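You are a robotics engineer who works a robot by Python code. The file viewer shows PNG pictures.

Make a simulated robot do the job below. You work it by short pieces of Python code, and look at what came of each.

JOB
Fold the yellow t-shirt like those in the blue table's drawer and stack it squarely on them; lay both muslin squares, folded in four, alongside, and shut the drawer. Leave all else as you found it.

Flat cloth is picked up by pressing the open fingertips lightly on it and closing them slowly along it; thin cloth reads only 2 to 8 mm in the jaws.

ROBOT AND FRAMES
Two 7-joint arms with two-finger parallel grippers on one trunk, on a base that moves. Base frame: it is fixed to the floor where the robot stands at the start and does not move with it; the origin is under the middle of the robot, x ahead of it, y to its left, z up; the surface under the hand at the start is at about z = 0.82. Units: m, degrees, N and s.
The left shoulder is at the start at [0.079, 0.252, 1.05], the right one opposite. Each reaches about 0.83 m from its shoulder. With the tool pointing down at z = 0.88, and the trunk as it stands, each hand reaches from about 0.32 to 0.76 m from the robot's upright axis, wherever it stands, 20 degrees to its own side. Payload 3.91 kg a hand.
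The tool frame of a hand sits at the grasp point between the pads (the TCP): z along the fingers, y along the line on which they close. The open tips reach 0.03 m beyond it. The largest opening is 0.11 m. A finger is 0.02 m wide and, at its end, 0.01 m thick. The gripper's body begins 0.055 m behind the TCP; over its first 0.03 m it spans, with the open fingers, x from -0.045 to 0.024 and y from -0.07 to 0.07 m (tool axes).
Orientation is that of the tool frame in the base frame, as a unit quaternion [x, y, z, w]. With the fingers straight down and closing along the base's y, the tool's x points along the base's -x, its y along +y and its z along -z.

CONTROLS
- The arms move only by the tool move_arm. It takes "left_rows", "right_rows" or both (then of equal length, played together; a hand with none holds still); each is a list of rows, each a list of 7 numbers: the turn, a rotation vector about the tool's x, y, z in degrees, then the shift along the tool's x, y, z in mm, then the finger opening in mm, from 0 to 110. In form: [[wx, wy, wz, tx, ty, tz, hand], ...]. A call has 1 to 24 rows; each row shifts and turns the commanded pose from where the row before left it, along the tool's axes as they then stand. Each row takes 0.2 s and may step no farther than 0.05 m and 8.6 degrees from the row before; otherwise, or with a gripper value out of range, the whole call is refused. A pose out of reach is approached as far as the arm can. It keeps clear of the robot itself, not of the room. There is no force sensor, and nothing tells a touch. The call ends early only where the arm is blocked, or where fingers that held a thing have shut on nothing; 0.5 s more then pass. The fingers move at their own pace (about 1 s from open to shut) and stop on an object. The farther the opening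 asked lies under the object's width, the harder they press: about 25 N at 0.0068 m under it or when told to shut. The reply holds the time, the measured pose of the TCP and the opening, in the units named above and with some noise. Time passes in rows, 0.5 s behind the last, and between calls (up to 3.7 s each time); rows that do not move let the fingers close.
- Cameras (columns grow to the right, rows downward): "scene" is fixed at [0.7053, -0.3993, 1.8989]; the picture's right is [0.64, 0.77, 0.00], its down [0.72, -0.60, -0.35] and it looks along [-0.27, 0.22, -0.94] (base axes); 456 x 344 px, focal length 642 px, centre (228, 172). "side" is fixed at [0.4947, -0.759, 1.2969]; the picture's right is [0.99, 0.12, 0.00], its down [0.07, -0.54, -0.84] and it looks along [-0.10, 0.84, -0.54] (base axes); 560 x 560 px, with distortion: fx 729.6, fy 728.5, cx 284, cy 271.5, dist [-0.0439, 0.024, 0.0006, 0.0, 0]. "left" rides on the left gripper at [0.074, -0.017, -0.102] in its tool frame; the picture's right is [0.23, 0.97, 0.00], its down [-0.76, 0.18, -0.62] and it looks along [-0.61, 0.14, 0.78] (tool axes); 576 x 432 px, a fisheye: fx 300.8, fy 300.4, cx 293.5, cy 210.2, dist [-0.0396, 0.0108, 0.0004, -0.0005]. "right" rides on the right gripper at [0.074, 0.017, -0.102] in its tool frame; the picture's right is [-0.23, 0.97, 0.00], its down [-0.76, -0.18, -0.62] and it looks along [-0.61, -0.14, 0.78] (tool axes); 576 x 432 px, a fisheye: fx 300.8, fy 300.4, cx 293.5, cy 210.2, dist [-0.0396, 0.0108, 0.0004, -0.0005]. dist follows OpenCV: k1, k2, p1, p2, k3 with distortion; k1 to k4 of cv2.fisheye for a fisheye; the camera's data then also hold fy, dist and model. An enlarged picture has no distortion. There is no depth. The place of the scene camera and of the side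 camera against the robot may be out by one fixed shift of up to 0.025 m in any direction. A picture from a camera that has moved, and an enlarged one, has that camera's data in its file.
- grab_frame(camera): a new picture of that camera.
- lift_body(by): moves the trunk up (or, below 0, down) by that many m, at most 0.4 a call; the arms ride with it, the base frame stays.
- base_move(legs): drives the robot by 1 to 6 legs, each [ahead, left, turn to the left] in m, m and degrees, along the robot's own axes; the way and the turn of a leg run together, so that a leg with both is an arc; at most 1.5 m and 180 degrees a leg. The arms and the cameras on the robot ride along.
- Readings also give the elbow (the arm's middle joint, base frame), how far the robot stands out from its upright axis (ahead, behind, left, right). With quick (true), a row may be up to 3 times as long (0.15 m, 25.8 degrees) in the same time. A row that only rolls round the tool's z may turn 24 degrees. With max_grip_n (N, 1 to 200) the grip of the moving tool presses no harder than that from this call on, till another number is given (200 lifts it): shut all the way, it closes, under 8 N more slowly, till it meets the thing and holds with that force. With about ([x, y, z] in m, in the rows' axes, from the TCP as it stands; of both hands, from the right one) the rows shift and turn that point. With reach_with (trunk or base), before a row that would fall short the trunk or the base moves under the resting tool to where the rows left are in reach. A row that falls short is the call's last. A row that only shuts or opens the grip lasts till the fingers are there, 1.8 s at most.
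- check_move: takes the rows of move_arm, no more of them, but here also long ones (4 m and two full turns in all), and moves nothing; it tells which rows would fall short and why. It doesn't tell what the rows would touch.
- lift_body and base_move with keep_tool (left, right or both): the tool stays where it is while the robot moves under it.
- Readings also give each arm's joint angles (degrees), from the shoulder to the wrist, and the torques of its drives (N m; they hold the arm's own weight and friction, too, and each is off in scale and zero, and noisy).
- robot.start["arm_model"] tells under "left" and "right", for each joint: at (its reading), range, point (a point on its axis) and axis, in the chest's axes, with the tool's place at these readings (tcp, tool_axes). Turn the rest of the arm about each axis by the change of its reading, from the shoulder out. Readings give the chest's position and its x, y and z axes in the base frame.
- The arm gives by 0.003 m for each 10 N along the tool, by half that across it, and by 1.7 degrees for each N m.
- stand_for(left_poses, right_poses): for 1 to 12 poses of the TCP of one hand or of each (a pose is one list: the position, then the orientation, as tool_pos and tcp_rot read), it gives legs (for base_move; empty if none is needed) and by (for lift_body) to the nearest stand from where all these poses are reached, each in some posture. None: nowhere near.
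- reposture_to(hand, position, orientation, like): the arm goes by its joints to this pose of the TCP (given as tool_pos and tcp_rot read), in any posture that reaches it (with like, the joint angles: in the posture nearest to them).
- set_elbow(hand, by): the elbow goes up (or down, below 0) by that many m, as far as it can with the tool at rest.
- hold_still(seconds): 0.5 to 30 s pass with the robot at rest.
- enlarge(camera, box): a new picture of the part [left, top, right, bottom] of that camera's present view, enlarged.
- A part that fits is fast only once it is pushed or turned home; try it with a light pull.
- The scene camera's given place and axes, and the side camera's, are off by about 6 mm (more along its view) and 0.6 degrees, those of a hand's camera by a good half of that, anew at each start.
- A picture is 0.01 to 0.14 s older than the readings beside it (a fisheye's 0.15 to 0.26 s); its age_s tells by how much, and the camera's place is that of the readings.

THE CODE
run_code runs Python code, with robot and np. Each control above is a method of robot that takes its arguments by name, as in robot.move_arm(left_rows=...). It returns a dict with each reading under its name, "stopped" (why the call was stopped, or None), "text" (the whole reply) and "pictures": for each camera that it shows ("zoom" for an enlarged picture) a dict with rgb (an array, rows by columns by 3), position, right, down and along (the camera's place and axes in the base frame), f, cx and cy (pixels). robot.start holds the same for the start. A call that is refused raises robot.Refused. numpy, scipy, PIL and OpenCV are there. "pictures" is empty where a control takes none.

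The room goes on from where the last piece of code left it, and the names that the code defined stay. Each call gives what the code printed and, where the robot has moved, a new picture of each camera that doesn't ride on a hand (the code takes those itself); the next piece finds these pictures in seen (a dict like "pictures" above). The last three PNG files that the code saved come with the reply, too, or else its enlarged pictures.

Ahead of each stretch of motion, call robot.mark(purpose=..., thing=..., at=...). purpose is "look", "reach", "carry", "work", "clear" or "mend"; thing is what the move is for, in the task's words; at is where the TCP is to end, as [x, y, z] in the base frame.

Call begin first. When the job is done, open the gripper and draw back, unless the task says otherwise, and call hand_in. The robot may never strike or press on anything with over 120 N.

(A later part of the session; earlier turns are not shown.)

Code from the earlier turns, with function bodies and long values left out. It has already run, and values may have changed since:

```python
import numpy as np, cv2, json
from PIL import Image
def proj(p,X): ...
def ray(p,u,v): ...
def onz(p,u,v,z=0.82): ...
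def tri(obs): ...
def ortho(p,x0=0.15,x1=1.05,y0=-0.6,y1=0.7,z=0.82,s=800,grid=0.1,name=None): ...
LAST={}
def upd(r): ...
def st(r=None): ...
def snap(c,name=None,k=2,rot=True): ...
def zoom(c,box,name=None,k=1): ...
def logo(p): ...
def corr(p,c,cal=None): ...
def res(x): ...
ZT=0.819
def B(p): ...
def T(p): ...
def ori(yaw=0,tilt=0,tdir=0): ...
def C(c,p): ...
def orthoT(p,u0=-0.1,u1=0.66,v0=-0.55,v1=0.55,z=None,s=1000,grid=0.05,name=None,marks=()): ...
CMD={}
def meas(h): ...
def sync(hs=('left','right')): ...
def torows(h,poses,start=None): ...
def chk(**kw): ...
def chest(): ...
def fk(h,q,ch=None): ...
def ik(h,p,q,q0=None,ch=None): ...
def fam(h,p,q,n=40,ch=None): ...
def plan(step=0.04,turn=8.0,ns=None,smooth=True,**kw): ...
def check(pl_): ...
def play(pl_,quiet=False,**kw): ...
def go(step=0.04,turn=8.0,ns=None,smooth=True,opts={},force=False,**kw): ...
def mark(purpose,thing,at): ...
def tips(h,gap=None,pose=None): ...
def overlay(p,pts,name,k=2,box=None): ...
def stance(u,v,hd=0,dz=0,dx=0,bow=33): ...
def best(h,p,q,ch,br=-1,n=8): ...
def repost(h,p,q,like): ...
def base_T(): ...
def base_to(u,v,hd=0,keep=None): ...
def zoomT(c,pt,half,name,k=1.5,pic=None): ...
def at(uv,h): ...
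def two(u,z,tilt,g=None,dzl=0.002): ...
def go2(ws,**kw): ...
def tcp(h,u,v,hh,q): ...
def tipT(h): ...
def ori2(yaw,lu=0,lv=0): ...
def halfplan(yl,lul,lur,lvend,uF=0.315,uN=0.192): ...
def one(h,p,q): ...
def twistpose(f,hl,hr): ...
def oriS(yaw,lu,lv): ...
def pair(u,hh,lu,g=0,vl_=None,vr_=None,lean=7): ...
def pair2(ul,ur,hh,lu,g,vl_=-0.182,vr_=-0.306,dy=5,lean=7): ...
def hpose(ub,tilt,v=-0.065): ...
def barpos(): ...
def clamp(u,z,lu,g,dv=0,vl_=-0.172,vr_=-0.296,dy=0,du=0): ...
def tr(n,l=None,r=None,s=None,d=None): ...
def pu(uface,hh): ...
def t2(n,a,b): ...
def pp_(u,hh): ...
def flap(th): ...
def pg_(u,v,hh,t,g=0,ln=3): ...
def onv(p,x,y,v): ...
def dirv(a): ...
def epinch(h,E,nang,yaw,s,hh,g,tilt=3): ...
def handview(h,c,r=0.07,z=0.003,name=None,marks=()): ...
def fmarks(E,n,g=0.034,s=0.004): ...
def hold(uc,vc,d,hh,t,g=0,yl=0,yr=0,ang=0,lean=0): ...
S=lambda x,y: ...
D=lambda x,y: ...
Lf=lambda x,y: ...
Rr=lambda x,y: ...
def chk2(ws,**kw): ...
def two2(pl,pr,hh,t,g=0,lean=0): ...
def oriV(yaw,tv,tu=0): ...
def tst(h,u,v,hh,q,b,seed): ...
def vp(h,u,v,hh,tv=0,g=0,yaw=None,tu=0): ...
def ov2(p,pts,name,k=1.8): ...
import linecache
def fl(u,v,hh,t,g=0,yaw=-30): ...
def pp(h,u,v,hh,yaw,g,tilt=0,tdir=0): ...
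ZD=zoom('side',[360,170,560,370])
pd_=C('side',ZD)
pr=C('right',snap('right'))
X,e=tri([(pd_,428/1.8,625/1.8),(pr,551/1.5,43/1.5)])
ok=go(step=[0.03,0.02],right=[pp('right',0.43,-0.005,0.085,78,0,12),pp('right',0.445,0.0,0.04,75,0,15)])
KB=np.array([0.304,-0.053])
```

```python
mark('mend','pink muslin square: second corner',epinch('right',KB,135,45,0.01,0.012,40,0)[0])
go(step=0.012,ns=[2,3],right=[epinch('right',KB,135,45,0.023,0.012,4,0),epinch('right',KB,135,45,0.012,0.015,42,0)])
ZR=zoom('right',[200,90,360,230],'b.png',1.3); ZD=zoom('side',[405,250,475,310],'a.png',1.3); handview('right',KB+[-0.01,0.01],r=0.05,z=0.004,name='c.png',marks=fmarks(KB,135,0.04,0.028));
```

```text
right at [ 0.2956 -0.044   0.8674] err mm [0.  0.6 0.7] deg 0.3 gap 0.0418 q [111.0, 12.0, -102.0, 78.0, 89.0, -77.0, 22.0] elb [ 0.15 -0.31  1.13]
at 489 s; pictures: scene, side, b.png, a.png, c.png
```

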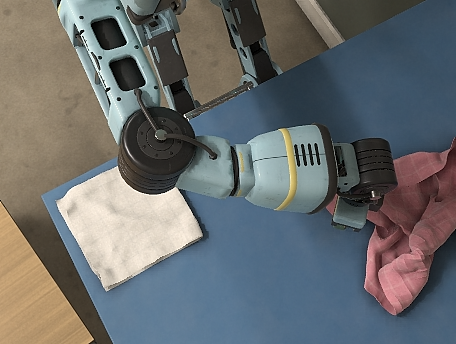

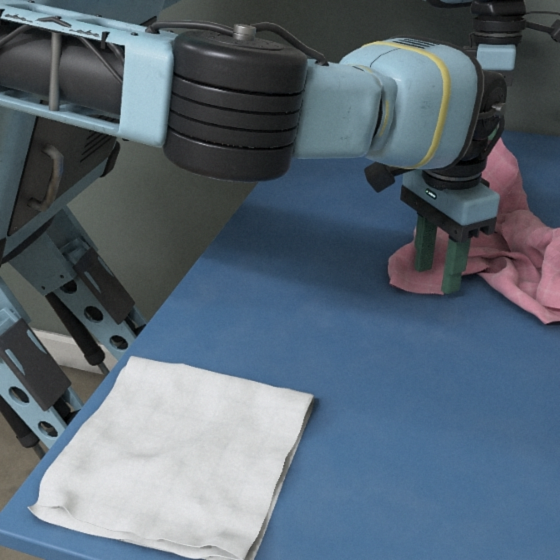

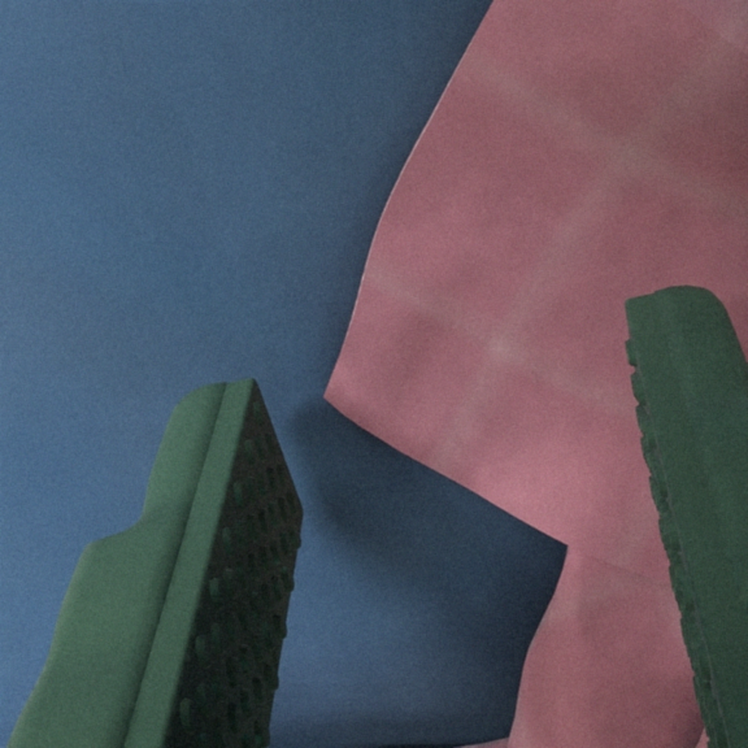

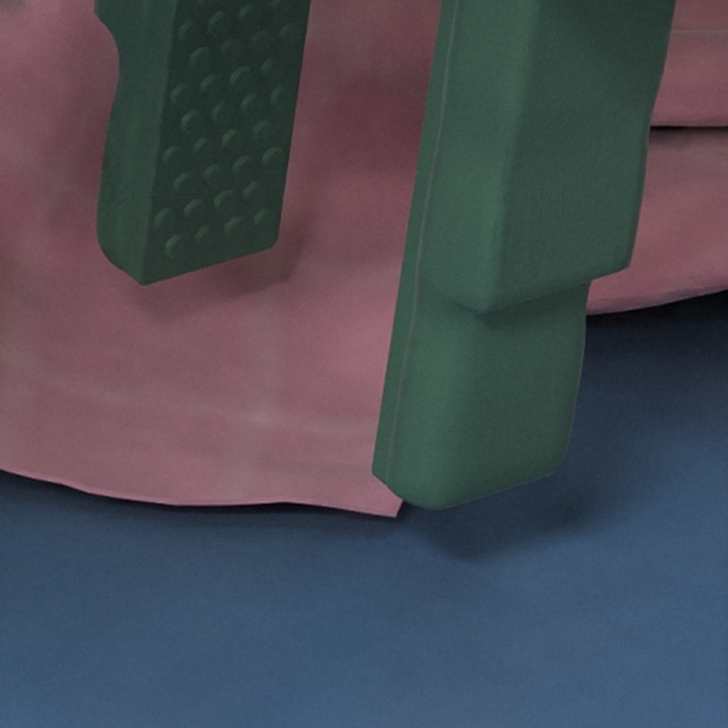

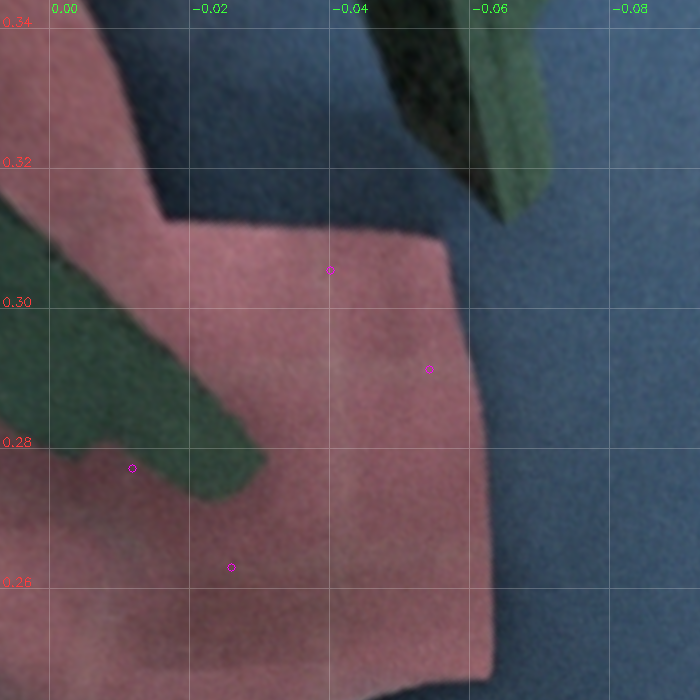

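```python
EB=np.array([0.311,-0.043])
go(step=[0.02,0.008],right=[epinch('right',EB,180,90,0.008,0.017,40,0),epinch('right',EB,180,90,0.008,-0.0005,40,0)])
zoom('side',[405,250,475,310],'a.png',1.3)
go(step=0.006,ns=[5],smooth=False,right=[epinch('right',EB,180,90,0.0175,-0.0005,19,0)])
zoom('right',[200,90,360,230],'c.png',1.3); zoom('side',[405,250,475,310],'b.png',1.3)
```

```text
right at [ 0.3035 -0.0423  0.8541] err mm [0.5 0.7 2.9] deg 0.2 gap 0.0389 q [110.0, 10.0, -102.0, 74.0, 89.0, -76.0, -25.0] elb [ 0.15 -0.3   1.12]
right at [ 0.2951 -0.0418  0.8538] err mm [1.6 1.2 2.6] deg 0.3 gap 0.018 q [110.0, 11.0, -102.0, 77.0, 88.0, -76.0, -23.0] elb [ 0.15 -0.3   1.12]
at 493 s; pictures: scene, side, a.png, c.png, b.png
```

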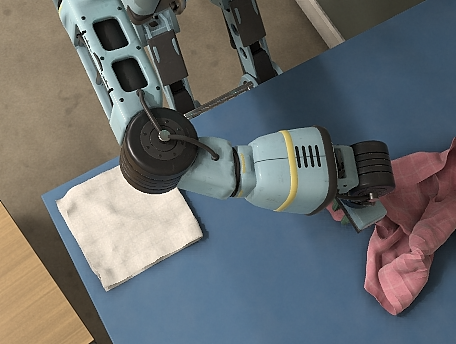

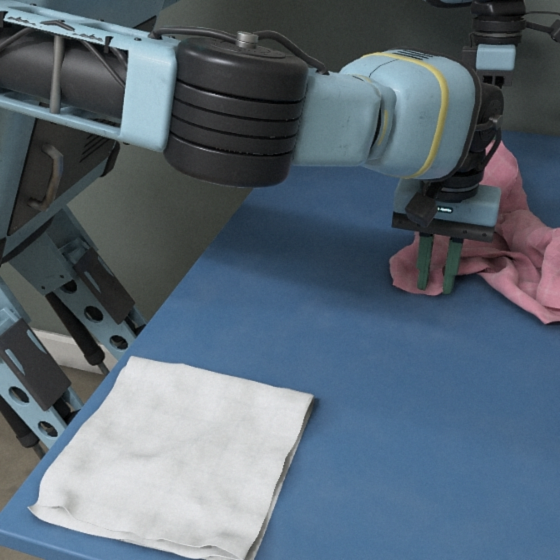

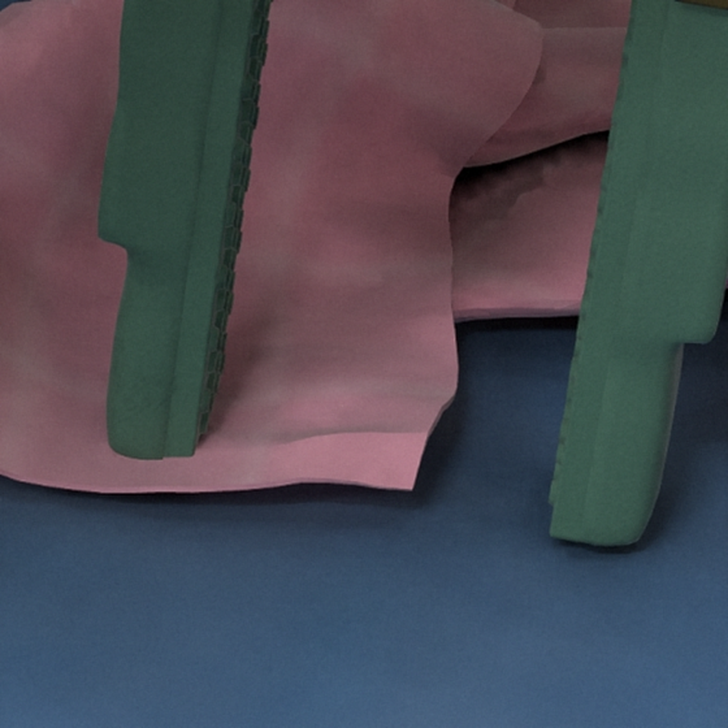

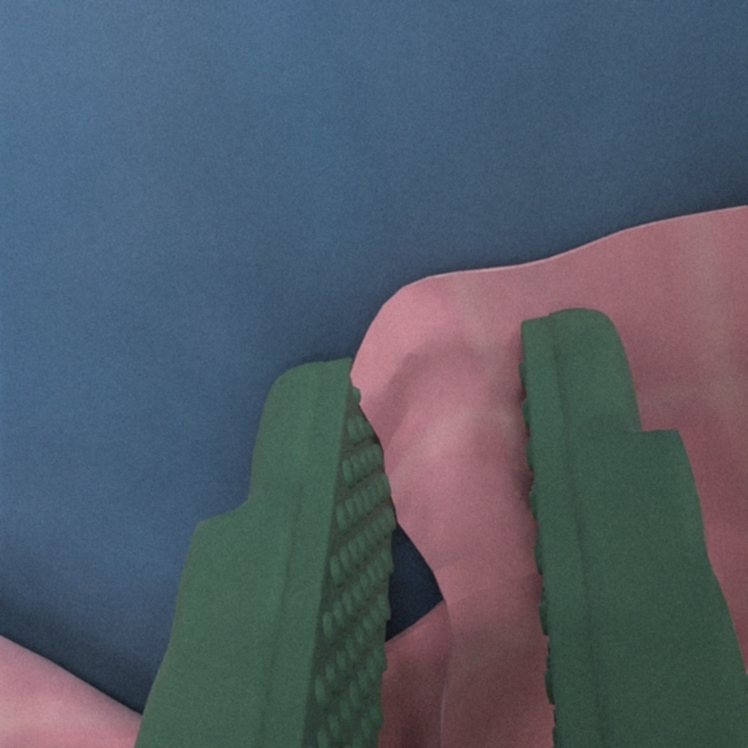

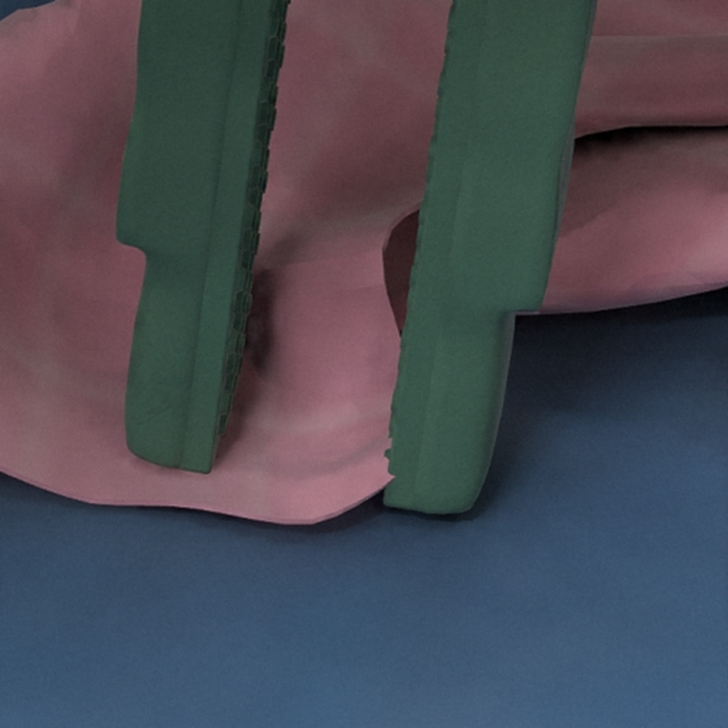

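```python
go(step=0.006,ns=[4,1],smooth=False,right=[epinch('right',EB,180,90,0.025,0.0005,0,0),(None,None,0)])
zoom('side',[405,250,475,310],'b.png',1.0)
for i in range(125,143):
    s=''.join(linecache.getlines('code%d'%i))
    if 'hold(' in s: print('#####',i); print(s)
```

```text
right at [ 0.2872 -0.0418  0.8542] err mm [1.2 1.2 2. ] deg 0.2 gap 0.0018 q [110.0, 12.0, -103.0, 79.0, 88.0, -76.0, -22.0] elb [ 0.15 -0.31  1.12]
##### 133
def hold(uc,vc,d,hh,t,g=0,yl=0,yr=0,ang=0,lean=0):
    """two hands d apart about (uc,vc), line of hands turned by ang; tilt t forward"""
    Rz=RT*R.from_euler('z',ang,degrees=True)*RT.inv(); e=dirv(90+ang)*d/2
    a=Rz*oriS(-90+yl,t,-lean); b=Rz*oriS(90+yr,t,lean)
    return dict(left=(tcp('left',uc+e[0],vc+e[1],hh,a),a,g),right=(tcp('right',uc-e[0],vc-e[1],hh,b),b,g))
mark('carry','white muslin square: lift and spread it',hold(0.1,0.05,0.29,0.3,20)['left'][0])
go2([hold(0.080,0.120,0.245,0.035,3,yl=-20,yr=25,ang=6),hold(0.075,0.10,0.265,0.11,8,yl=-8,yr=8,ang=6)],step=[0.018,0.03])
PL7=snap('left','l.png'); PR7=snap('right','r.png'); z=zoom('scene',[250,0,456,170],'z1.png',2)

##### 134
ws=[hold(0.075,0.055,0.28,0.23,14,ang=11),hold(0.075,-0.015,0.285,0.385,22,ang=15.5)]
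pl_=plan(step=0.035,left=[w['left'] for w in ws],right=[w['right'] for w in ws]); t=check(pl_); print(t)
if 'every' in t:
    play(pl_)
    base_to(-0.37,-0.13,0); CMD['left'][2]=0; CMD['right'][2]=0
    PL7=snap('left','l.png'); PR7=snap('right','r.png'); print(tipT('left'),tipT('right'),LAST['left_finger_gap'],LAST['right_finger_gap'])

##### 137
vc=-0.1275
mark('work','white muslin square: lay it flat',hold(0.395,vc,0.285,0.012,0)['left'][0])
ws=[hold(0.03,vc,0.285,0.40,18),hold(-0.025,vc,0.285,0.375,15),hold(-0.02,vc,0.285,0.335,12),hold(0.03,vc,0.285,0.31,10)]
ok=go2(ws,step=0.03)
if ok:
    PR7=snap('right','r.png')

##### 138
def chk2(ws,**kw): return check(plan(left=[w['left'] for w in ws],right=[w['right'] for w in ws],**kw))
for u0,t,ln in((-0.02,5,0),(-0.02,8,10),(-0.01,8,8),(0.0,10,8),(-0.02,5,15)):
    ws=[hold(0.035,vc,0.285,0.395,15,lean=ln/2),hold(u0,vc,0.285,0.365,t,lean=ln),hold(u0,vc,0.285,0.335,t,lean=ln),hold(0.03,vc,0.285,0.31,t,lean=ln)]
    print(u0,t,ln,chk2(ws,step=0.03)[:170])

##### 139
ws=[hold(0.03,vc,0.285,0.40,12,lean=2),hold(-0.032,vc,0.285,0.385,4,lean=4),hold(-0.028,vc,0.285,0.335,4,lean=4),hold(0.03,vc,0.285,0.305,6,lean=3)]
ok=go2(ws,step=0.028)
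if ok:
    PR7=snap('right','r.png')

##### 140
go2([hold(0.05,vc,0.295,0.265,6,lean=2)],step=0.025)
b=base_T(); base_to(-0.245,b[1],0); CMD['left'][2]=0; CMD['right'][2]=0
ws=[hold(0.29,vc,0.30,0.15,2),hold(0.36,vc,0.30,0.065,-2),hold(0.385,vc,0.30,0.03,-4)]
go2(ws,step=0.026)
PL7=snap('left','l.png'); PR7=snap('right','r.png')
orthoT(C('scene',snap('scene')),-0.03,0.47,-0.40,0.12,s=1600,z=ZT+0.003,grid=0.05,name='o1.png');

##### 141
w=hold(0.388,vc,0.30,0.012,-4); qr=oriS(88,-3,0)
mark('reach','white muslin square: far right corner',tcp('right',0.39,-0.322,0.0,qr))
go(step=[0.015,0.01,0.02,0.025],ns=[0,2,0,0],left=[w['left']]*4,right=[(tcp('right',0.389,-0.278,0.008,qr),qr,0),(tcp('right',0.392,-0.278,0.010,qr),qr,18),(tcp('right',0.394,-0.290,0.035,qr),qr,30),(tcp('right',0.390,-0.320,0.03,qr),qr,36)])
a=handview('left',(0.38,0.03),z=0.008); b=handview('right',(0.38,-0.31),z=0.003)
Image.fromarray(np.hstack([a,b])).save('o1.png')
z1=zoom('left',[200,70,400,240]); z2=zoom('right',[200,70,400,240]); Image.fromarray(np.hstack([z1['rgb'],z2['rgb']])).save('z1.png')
at 494 s; pictures: scene, side, b.png
```

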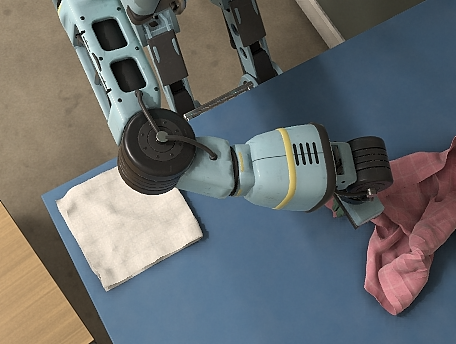

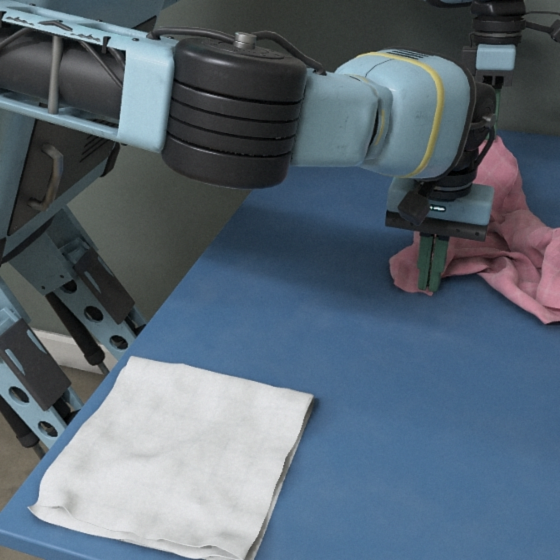

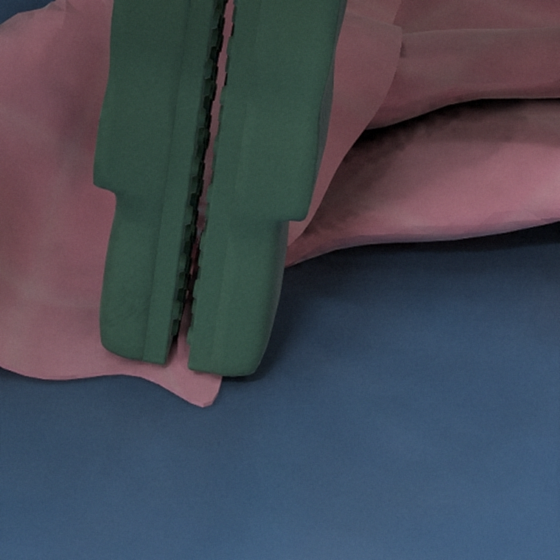

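```python
mark('carry','pink muslin square: lift and spread it',hold(0.24,-0.01,0.33,0.41,18)['left'][0])
ws=[dict(left=pp('left',0.33,0.215,0.12,-160,0,8,-40),right=pp('right',0.288,-0.05,0.04,90,0)),
    dict(left=pp('left',0.31,0.19,0.21,-118,0,10,-10),right=pp('right',0.29,-0.095,0.17,90,0,6)),
    hold(0.27,0.005,0.32,0.32,14),hold(0.24,-0.014,0.33,0.41,18)]
go2(ws,step=[0.02,0.03,0.035,0.035])
upd(robot.hold_still(seconds=0.5))
l=snap('left')['rgb']; r=snap('right')['rgb']; Image.fromarray(np.hstack([l,r])).save('c.png'); snap('side','a.png',1.5); snap('scene','b.png',2)
```

```text
left at [0.2304 0.1506 1.2634] err mm [-0.4 -0.4  0.1] deg 0.3 gap 0.0018 q [149.0, 36.0, -83.0, 98.0, 106.0, -104.0, -25.0] elb [0.05 0.41 1.32]
right at [ 0.2293 -0.1791  1.26  ] err mm [-1.4 -0.1 -0.2] deg 0.2 gap 0.0018 q [150.0, 36.0, -84.0, 99.0, 107.0, -103.0, -24.0] elb [ 0.06 -0.44  1.32]
at 500 s; pictures: scene, side, c.png, a.png, b.png
```

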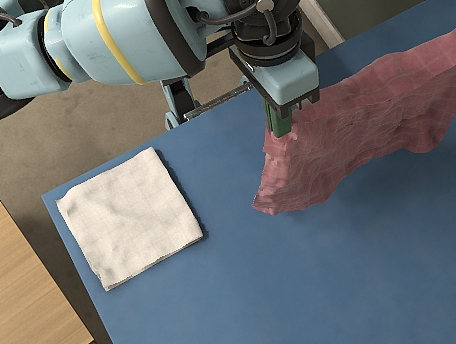

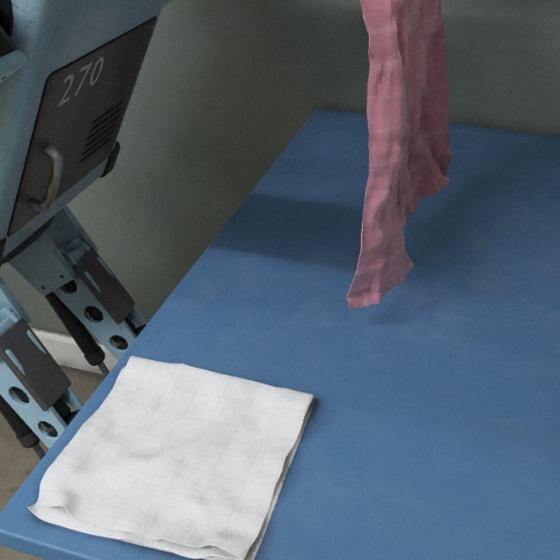

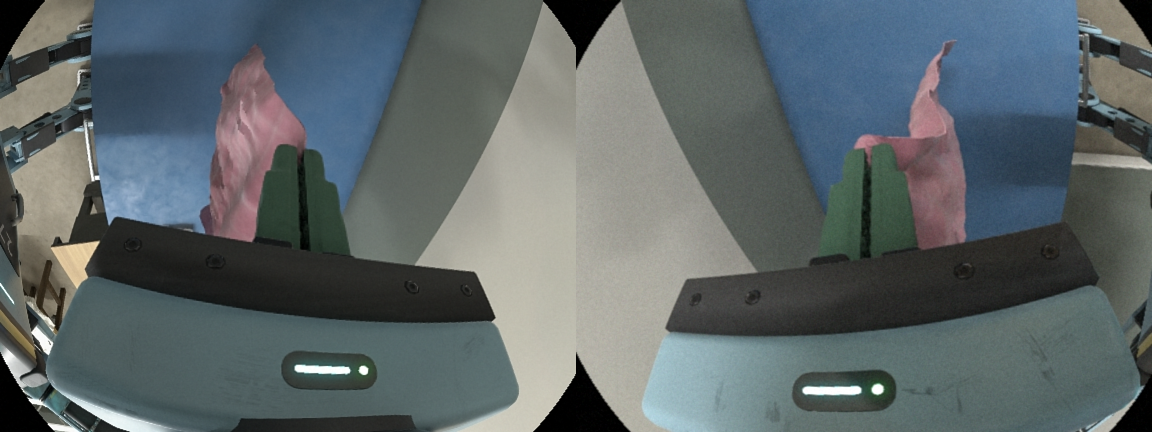

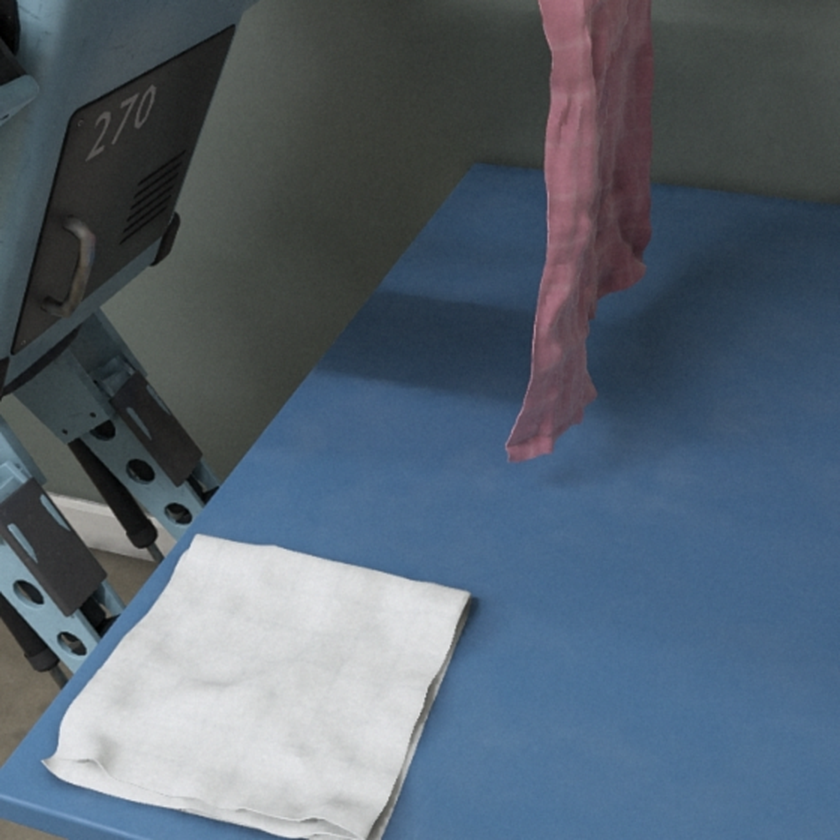

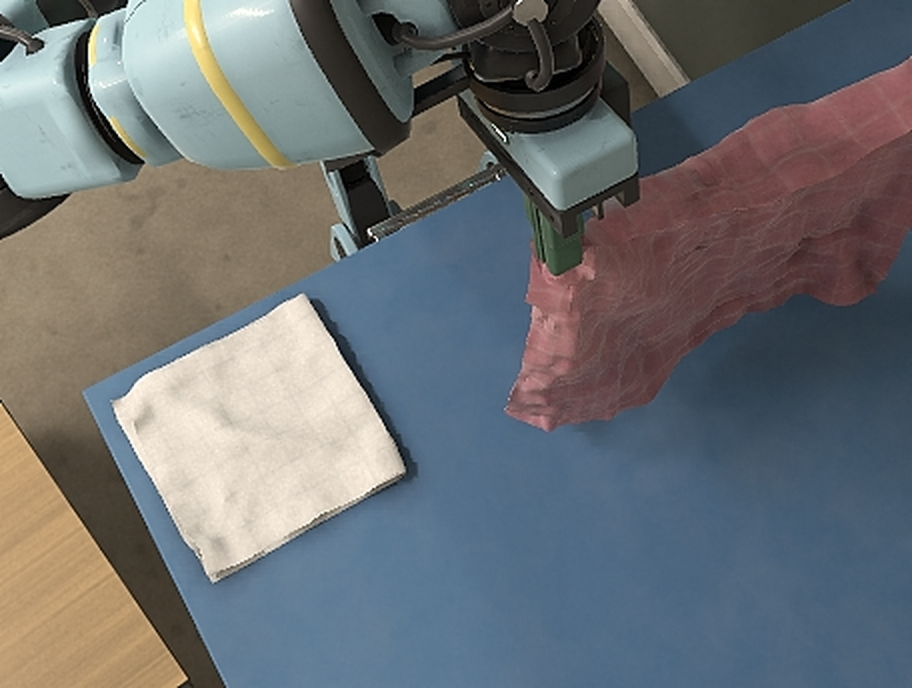

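```python
ps=C('scene',snap('scene')); pd_=C('side',snap('side')); pr=C('right',snap('right')); pl=C('left',snap('left'))
X,e=tri([(ps,505/2,411/2),(pd_,507/1.5,459/1.5),(pr,957-576,41)]); print(T(X).round(3),T(X)[2]-ZT,e, tipT('right'))
X,e=tri([(pd_,646/1.5,268/1.5),(pl,257,44)]); print(T(X).round(3),T(X)[2]-ZT,e, tipT('left'))
zoom('scene',[250,10,456,170],'a.png',2.2); zoom('right',[230,90,390,230],'b.png',1.2); zoom('left',[200,80,360,220],'c.png',1.2)
```

```text
[ 0.216 -0.184  0.871] 0.05249953666573037 [0.0014132311609984225, 0.006462969468350824, 0.0056168970552467855] [ 0.24027671 -0.17805717  0.41047898]
[0.275 0.158 0.87 ] 0.050833801686157254 [0.016665493783201635, 0.016665493783201344] [0.24013336 0.1503177  0.40995543]
at 501 s; pictures: a.png, b.png, c.png
```

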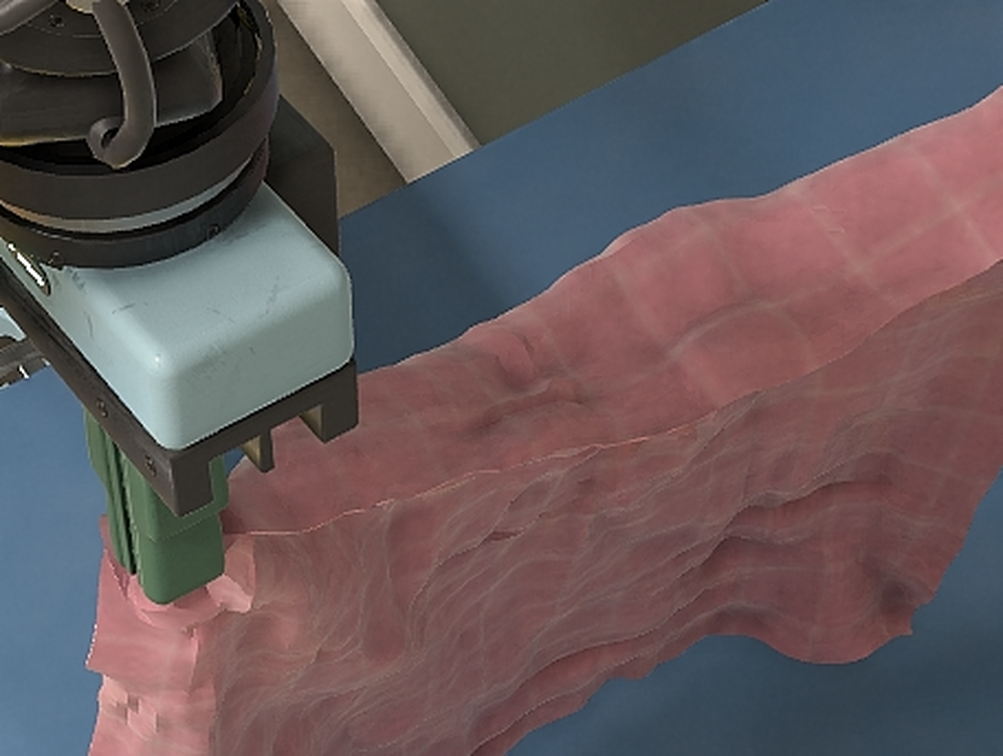

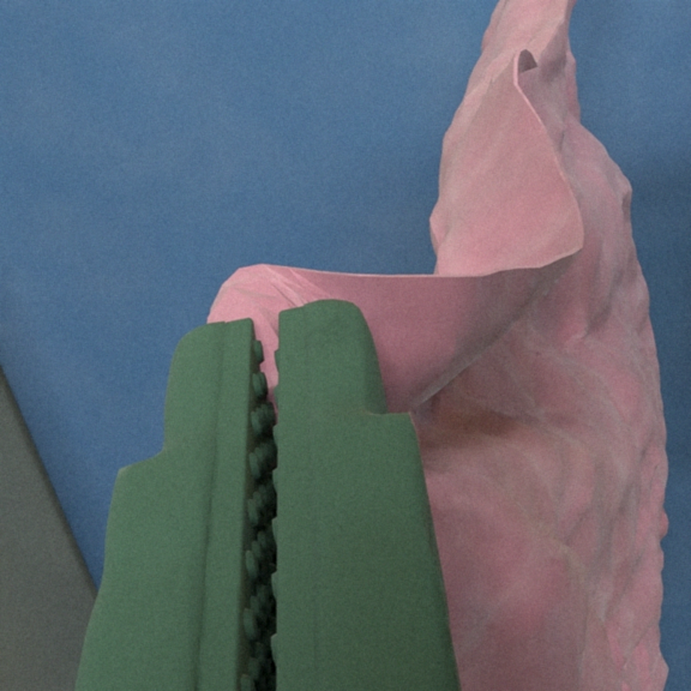

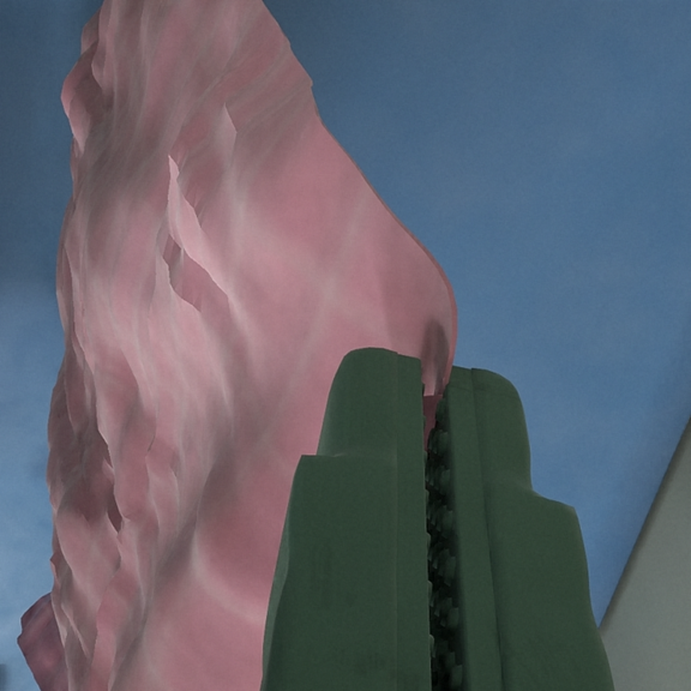

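```python
def sim2(ws,b,seeds=None,dz=0.10):
    ch=stance(*b,dz=dz,dx=-0.02,bow=25.5); x=seeds or {h:LAST[h+'_joint angles'] for h in('left','right')}; x=dict(x)
    for w in ws:
        o=[]
        for h in w:
            x[h],e=ik(h,B(w[h][0]),w[h][1],x[h],ch); o+= [h,round(float(e),1),x[h].round(0).astype(int).tolist(),T(fk(h,x[h],ch)[2][3]).round(2).tolist()]
        print(*o)
    return x
vc=-0.045
ws=[hold(0.03,vc,0.335,0.40,12,lean=2),hold(-0.025,vc,0.34,0.385,4,lean=4),hold(-0.022,vc,0.34,0.335,4,lean=4),hold(0.03,vc,0.34,0.305,6,lean=3),hold(0.05,vc,0.342,0.275,6,lean=2)]
sim2(ws,(-0.37,vc,0)); sim2(ws,(-0.41,vc,0))
```

```text
left 0.0 [152, 41, -80, 109, 117, -105, -16] [-0.1, 0.4, 1.32] right 0.0 [152, 41, -81, 110, 118, -104, -16] [-0.1, -0.49, 1.32]
left 0.0 [152, 44, -79, 115, 128, -105, -10] [-0.11, 0.42, 1.31] right 0.0 [152, 44, -80, 116, 128, -104, -10] [-0.11, -0.51, 1.31]
left 0.0 [147, 46, -81, 122, 123, -99, -9] [-0.1, 0.43, 1.29] right 0.0 [148, 47, -82, 123, 123, -98, -9] [-0.1, -0.52, 1.29]
left 0.0 [143, 45, -85, 118, 114, -97, -14] [-0.09, 0.42, 1.27] right 0.0 [144, 45, -86, 118, 114, -96, -14] [-0.09, -0.51, 1.27]
left 0.0 [140, 44, -88, 117, 109, -95, -16] [-0.08, 0.42, 1.26] right 0.0 [140, 44, -89, 118, 109, -94, -16] [-0.08, -0.51, 1.26]
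left 0.0 [149, 38, -81, 102, 113, -106, -21] [-0.12, 0.39, 1.31] right 0.0 [150, 39, -83, 103, 113, -105, -21] [-0.13, -0.48, 1.31]
left 0.0 [149, 42, -80, 109, 123, -106, -15] [-0.13, 0.41, 1.3] right 0.0 [150, 42, -81, 109, 123, -105, -16] [-0.14, -0.5, 1.31]
left 0.0 [145, 44, -82, 115, 119, -101, -14] [-0.13, 0.42, 1.28] right 0.0 [146, 45, -84, 116, 119, -100, -14] [-0.13, -0.51, 1.28]
left 0.0 [141, 42, -86, 110, 111, -98, -19] [-0.11, 0.41, 1.27] right 0.0 [142, 43, -87, 111, 111, -97, -20] [-0.11, -0.5, 1.27]
left 0.0 [138, 42, -88, 109, 106, -96, -21] [-0.1, 0.41, 1.25] right 0.0 [139, 42, -90, 109, 107, -95, -21] [-0.11, -0.5, 1.26]
at 501 s; pictures: none, as the robot has not moved
```

```python
vc=-0.048
mark('work','pink muslin square: lay it flat',hold(0.395,vc,0.345,0.012,0)['left'][0])
base_to(-0.372,vc,0); CMD['left'][2]=0; CMD['right'][2]=0
ws=[hold(0.03,vc,0.335,0.40,12,lean=2),hold(-0.028,vc,0.34,0.385,4,lean=4),hold(-0.025,vc,0.34,0.335,4,lean=4),hold(0.03,vc,0.342,0.305,6,lean=3),hold(0.05,vc,0.343,0.28,6,lean=2)]
ok=go2(ws,step=0.028)
l=snap('left')['rgb']; r=snap('right')['rgb']; Image.fromarray(np.hstack([l,r])).save('c.png'); snap('side','a.png',1.5)
```

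```text
base [-0.371 -0.051  0.2  ] None t 502.8 [array([0.101, 0.116, 1.263]), array([ 0.101, -0.213,  1.26 ])]
left at [0.0458 0.1251 1.1346] err mm [-1.1  0.5 -0. ] deg 0.3 gap 0.0018 q [138.0, 45.0, -85.0, 118.0, 109.0, -97.0, -16.0] elb [-0.08  0.42  1.25]
right at [ 0.046  -0.2201  1.1311] err mm [-0.9  0.4 -0.4] deg 0.2 gap 0.0018 q [140.0, 44.0, -88.0, 118.0, 110.0, -95.0, -15.0] elb [-0.07 -0.51  1.26]
at 507 s; pictures: scene, side, c.png, a.png
```

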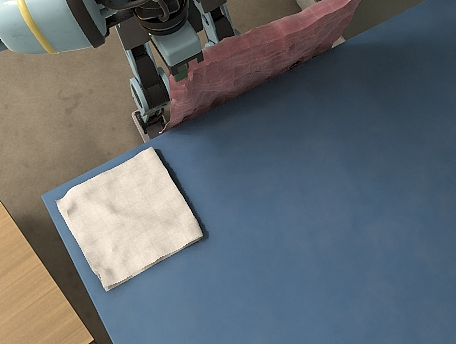

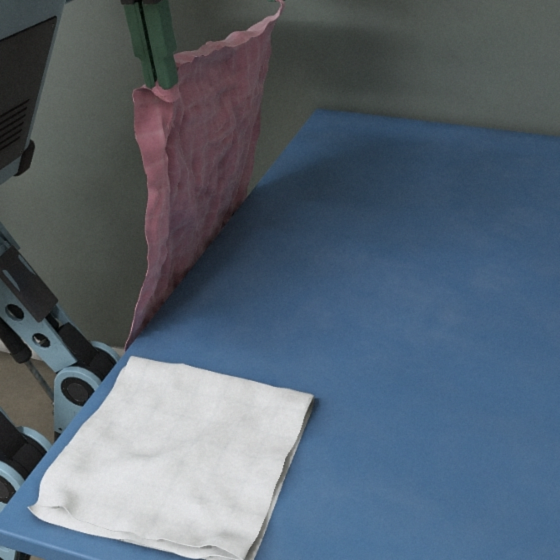

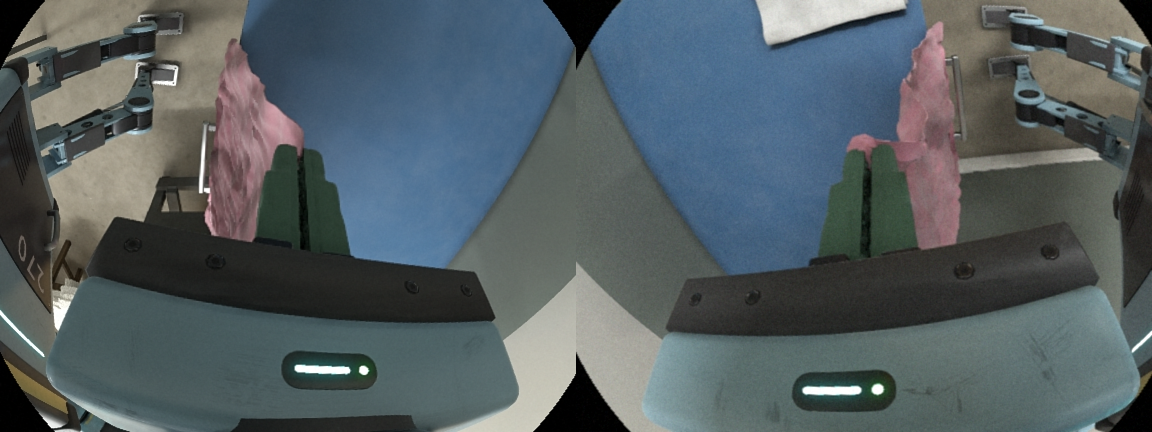

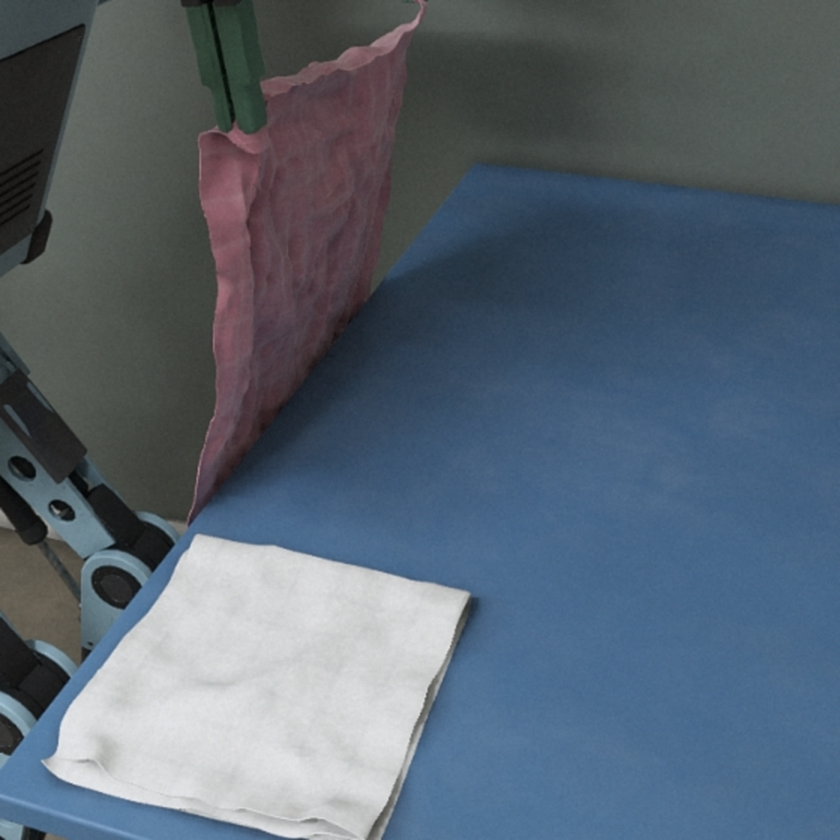

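```python
b=base_T(); base_to(-0.247,b[1],0); CMD['left'][2]=0; CMD['right'][2]=0
ws=[hold(0.275,vc,0.344,0.165,2),hold(0.345,vc,0.345,0.08,-2),hold(0.372,vc,0.346,0.04,-4)]
go2(ws,step=0.026)
l=snap('left')['rgb']; r=snap('right')['rgb']; Image.fromarray(np.hstack([l,r])).save('c.png')
orthoT(C('scene',snap('scene')),-0.05,0.47,-0.33,0.22,s=1700,z=ZT+0.003,grid=0.05,name='a.png'); zoom('side',[130,130,560,450],'b.png',1.8)
```

```text
base [-0.248 -0.048  0.2  ] None t 508.4 [array([0.17 , 0.123, 1.134]), array([ 0.168, -0.222,  1.131])]
left at [0.3732 0.1252 0.8947] err mm [-0.9  0.2 -0. ] deg 0.2 gap 0.0018 q [111.0, 21.0, -96.0, 60.0, 93.0, -85.0, -51.0] elb [0.13 0.29 1.13]
right at [ 0.3732 -0.2208  0.8919] err mm [-0.9  0.2  0.3] deg 0.1 gap 0.0018 q [113.0, 20.0, -100.0, 60.0, 96.0, -83.0, -51.0] elb [ 0.13 -0.39  1.13]
at 512 s; pictures: scene, side, c.png, a.png, b.png
```

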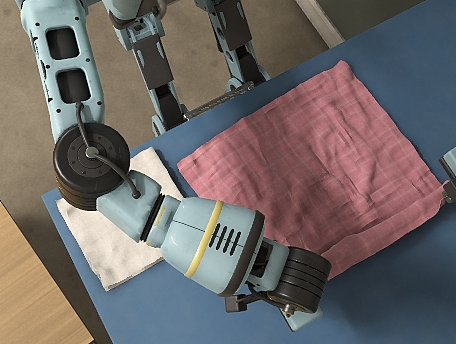

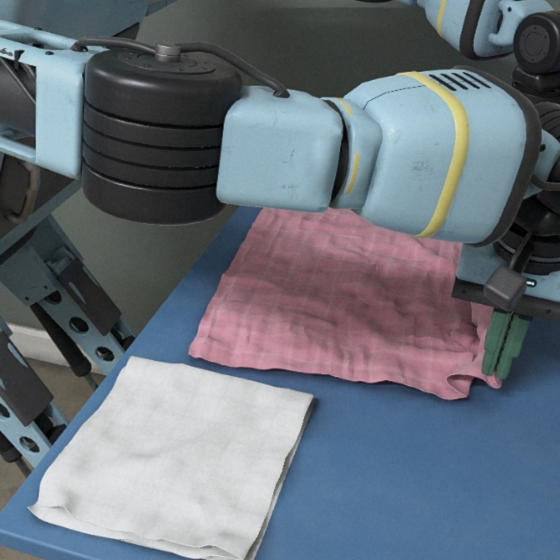

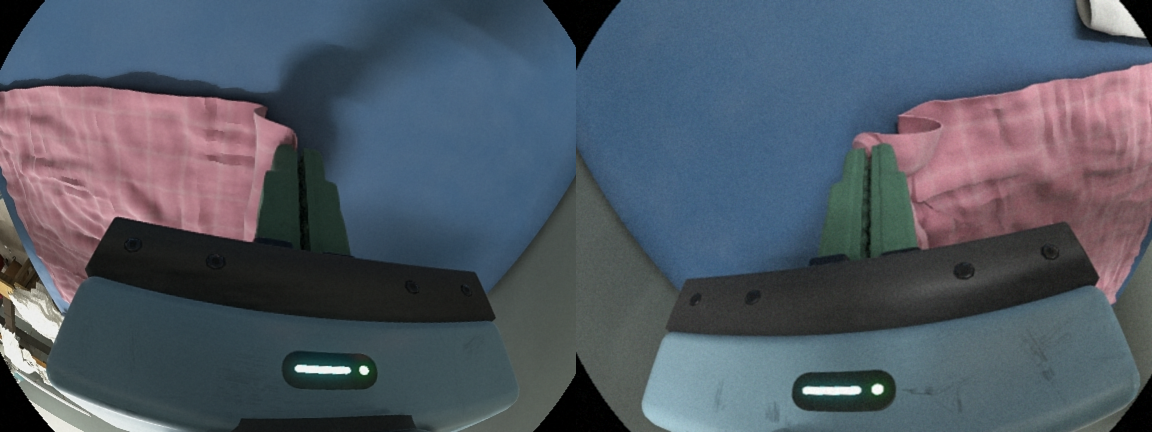

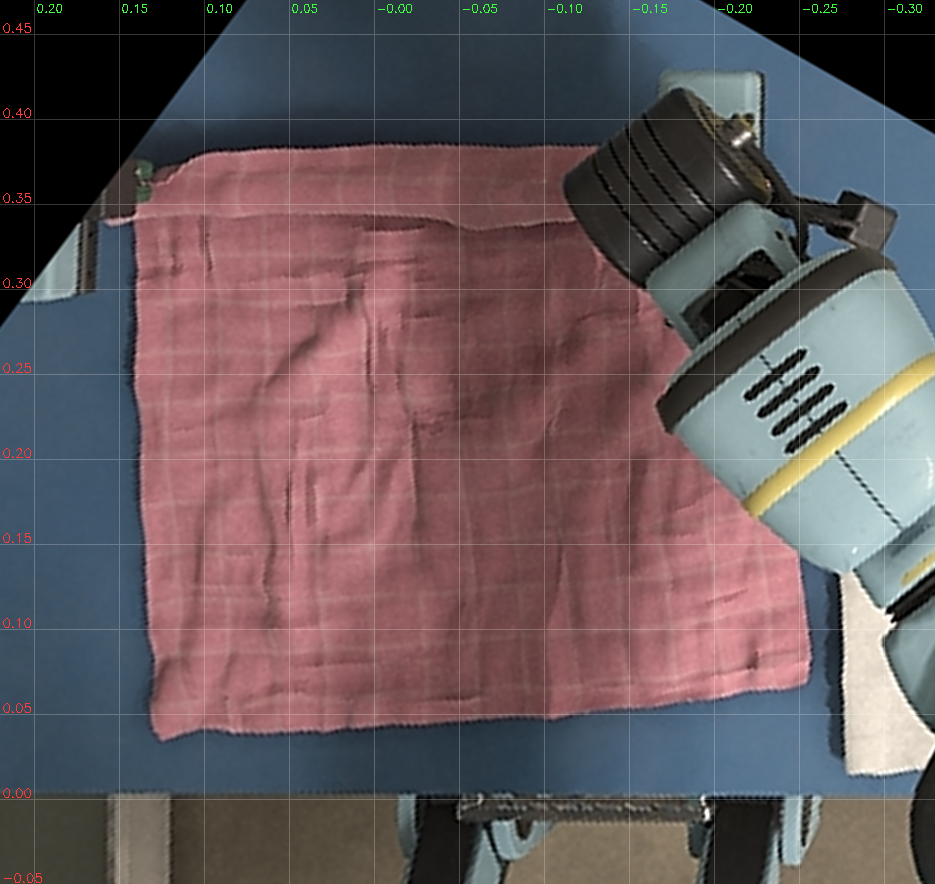

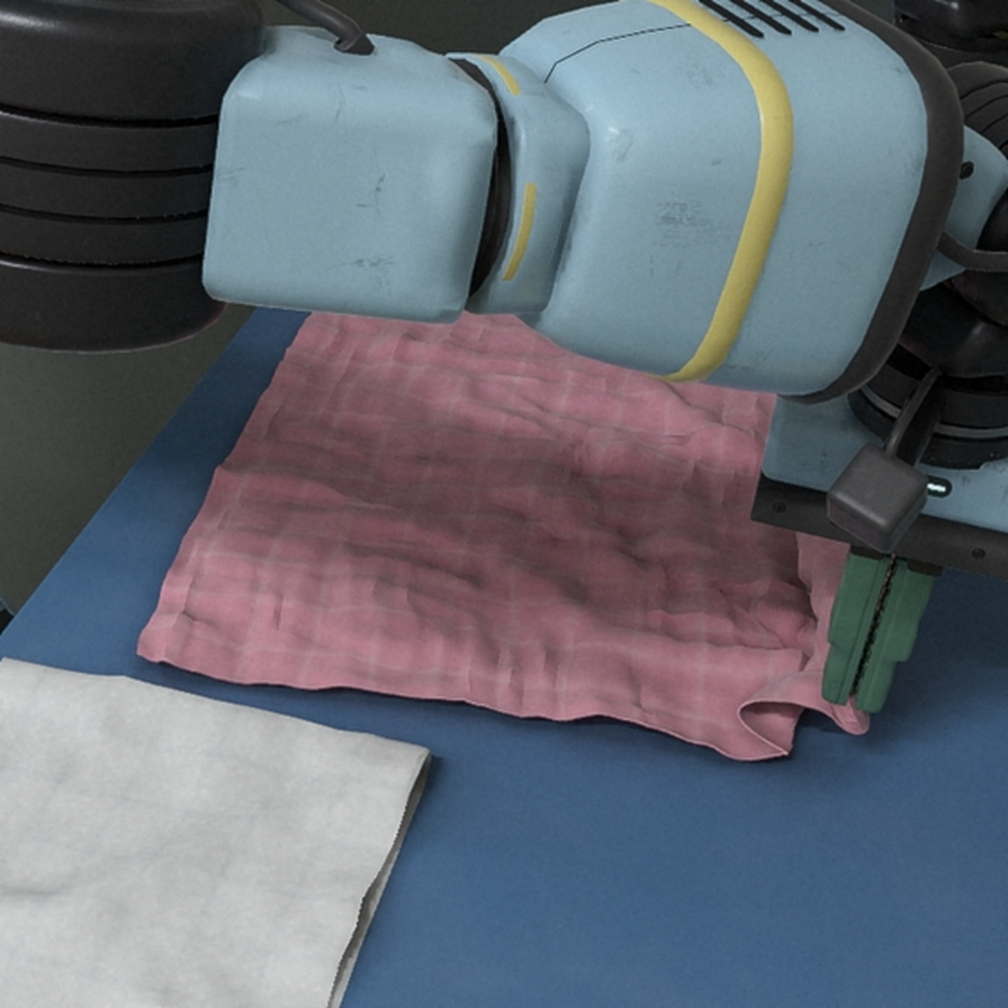

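```python
mark('work','pink muslin square: fold in half',two2((0.052,0.110),(0.083,-0.240),0.015,45)['left'][0])
ok=go2([two2((0.358,0.123),(0.363,-0.222),0.07,4),two2((0.335,0.120),(0.350,-0.226),0.10,14)],step=0.022)
b=base_T(); base_to(b[0]-0.205,b[1]-0.008,b[2]); CMD['left'][2]=0; CMD['right'][2]=0
ws=[two2((0.095,0.111),(0.118,-0.236),0.08,32),two2((0.072,0.110),(0.100,-0.238),0.055,46)]
go2(ws,step=0.02)
l=snap('left')['rgb']; r=snap('right')['rgb']; Image.fromarray(np.hstack([l,r])).save('c.png')
orthoT(C('scene',snap('scene')),-0.05,0.33,-0.33,0.22,s=1700,z=ZT+0.003,grid=0.05,name='a.png'); zoom('side',[150,170,420,420],'b.png',1.8)
```

```text
left at [0.3272 0.1193 0.9537] err mm [-0.5 -0.7 -0.2] deg 0.3 gap 0.0018 q [120.0, 35.0, -98.0, 95.0, 81.0, -77.0, -28.0] elb [0.1  0.37 1.17]
right at [ 0.3422 -0.2257  0.9506] err mm [-0.6  0.3 -0.2] deg 0.4 gap 0.0018 q [121.0, 34.0, -102.0, 91.0, 83.0, -74.0, -31.0] elb [ 0.1  -0.46  1.18]
base [-0.45  -0.058 -0.1  ] None t 515.8 [array([0.125, 0.113, 0.954]), array([ 0.139, -0.232,  0.951])]
left at [0.0492 0.1101 0.9002] err mm [-1.2  0.1 -0.4] deg 0.4 gap 0.0018 q [110.0, 44.0, -109.0, 128.0, 26.0, -77.0, 9.0] elb [-0.13  0.4   1.12]
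right at [ 0.0774 -0.2378  0.8972] err mm [-1.   0.2 -0.3] deg 0.3 gap 0.0018 q [112.0, 44.0, -111.0, 122.0, 27.0, -72.0, 8.0] elb [-0.13 -0.52  1.13]
at 518 s; pictures: scene, side, c.png, a.png, b.png
```

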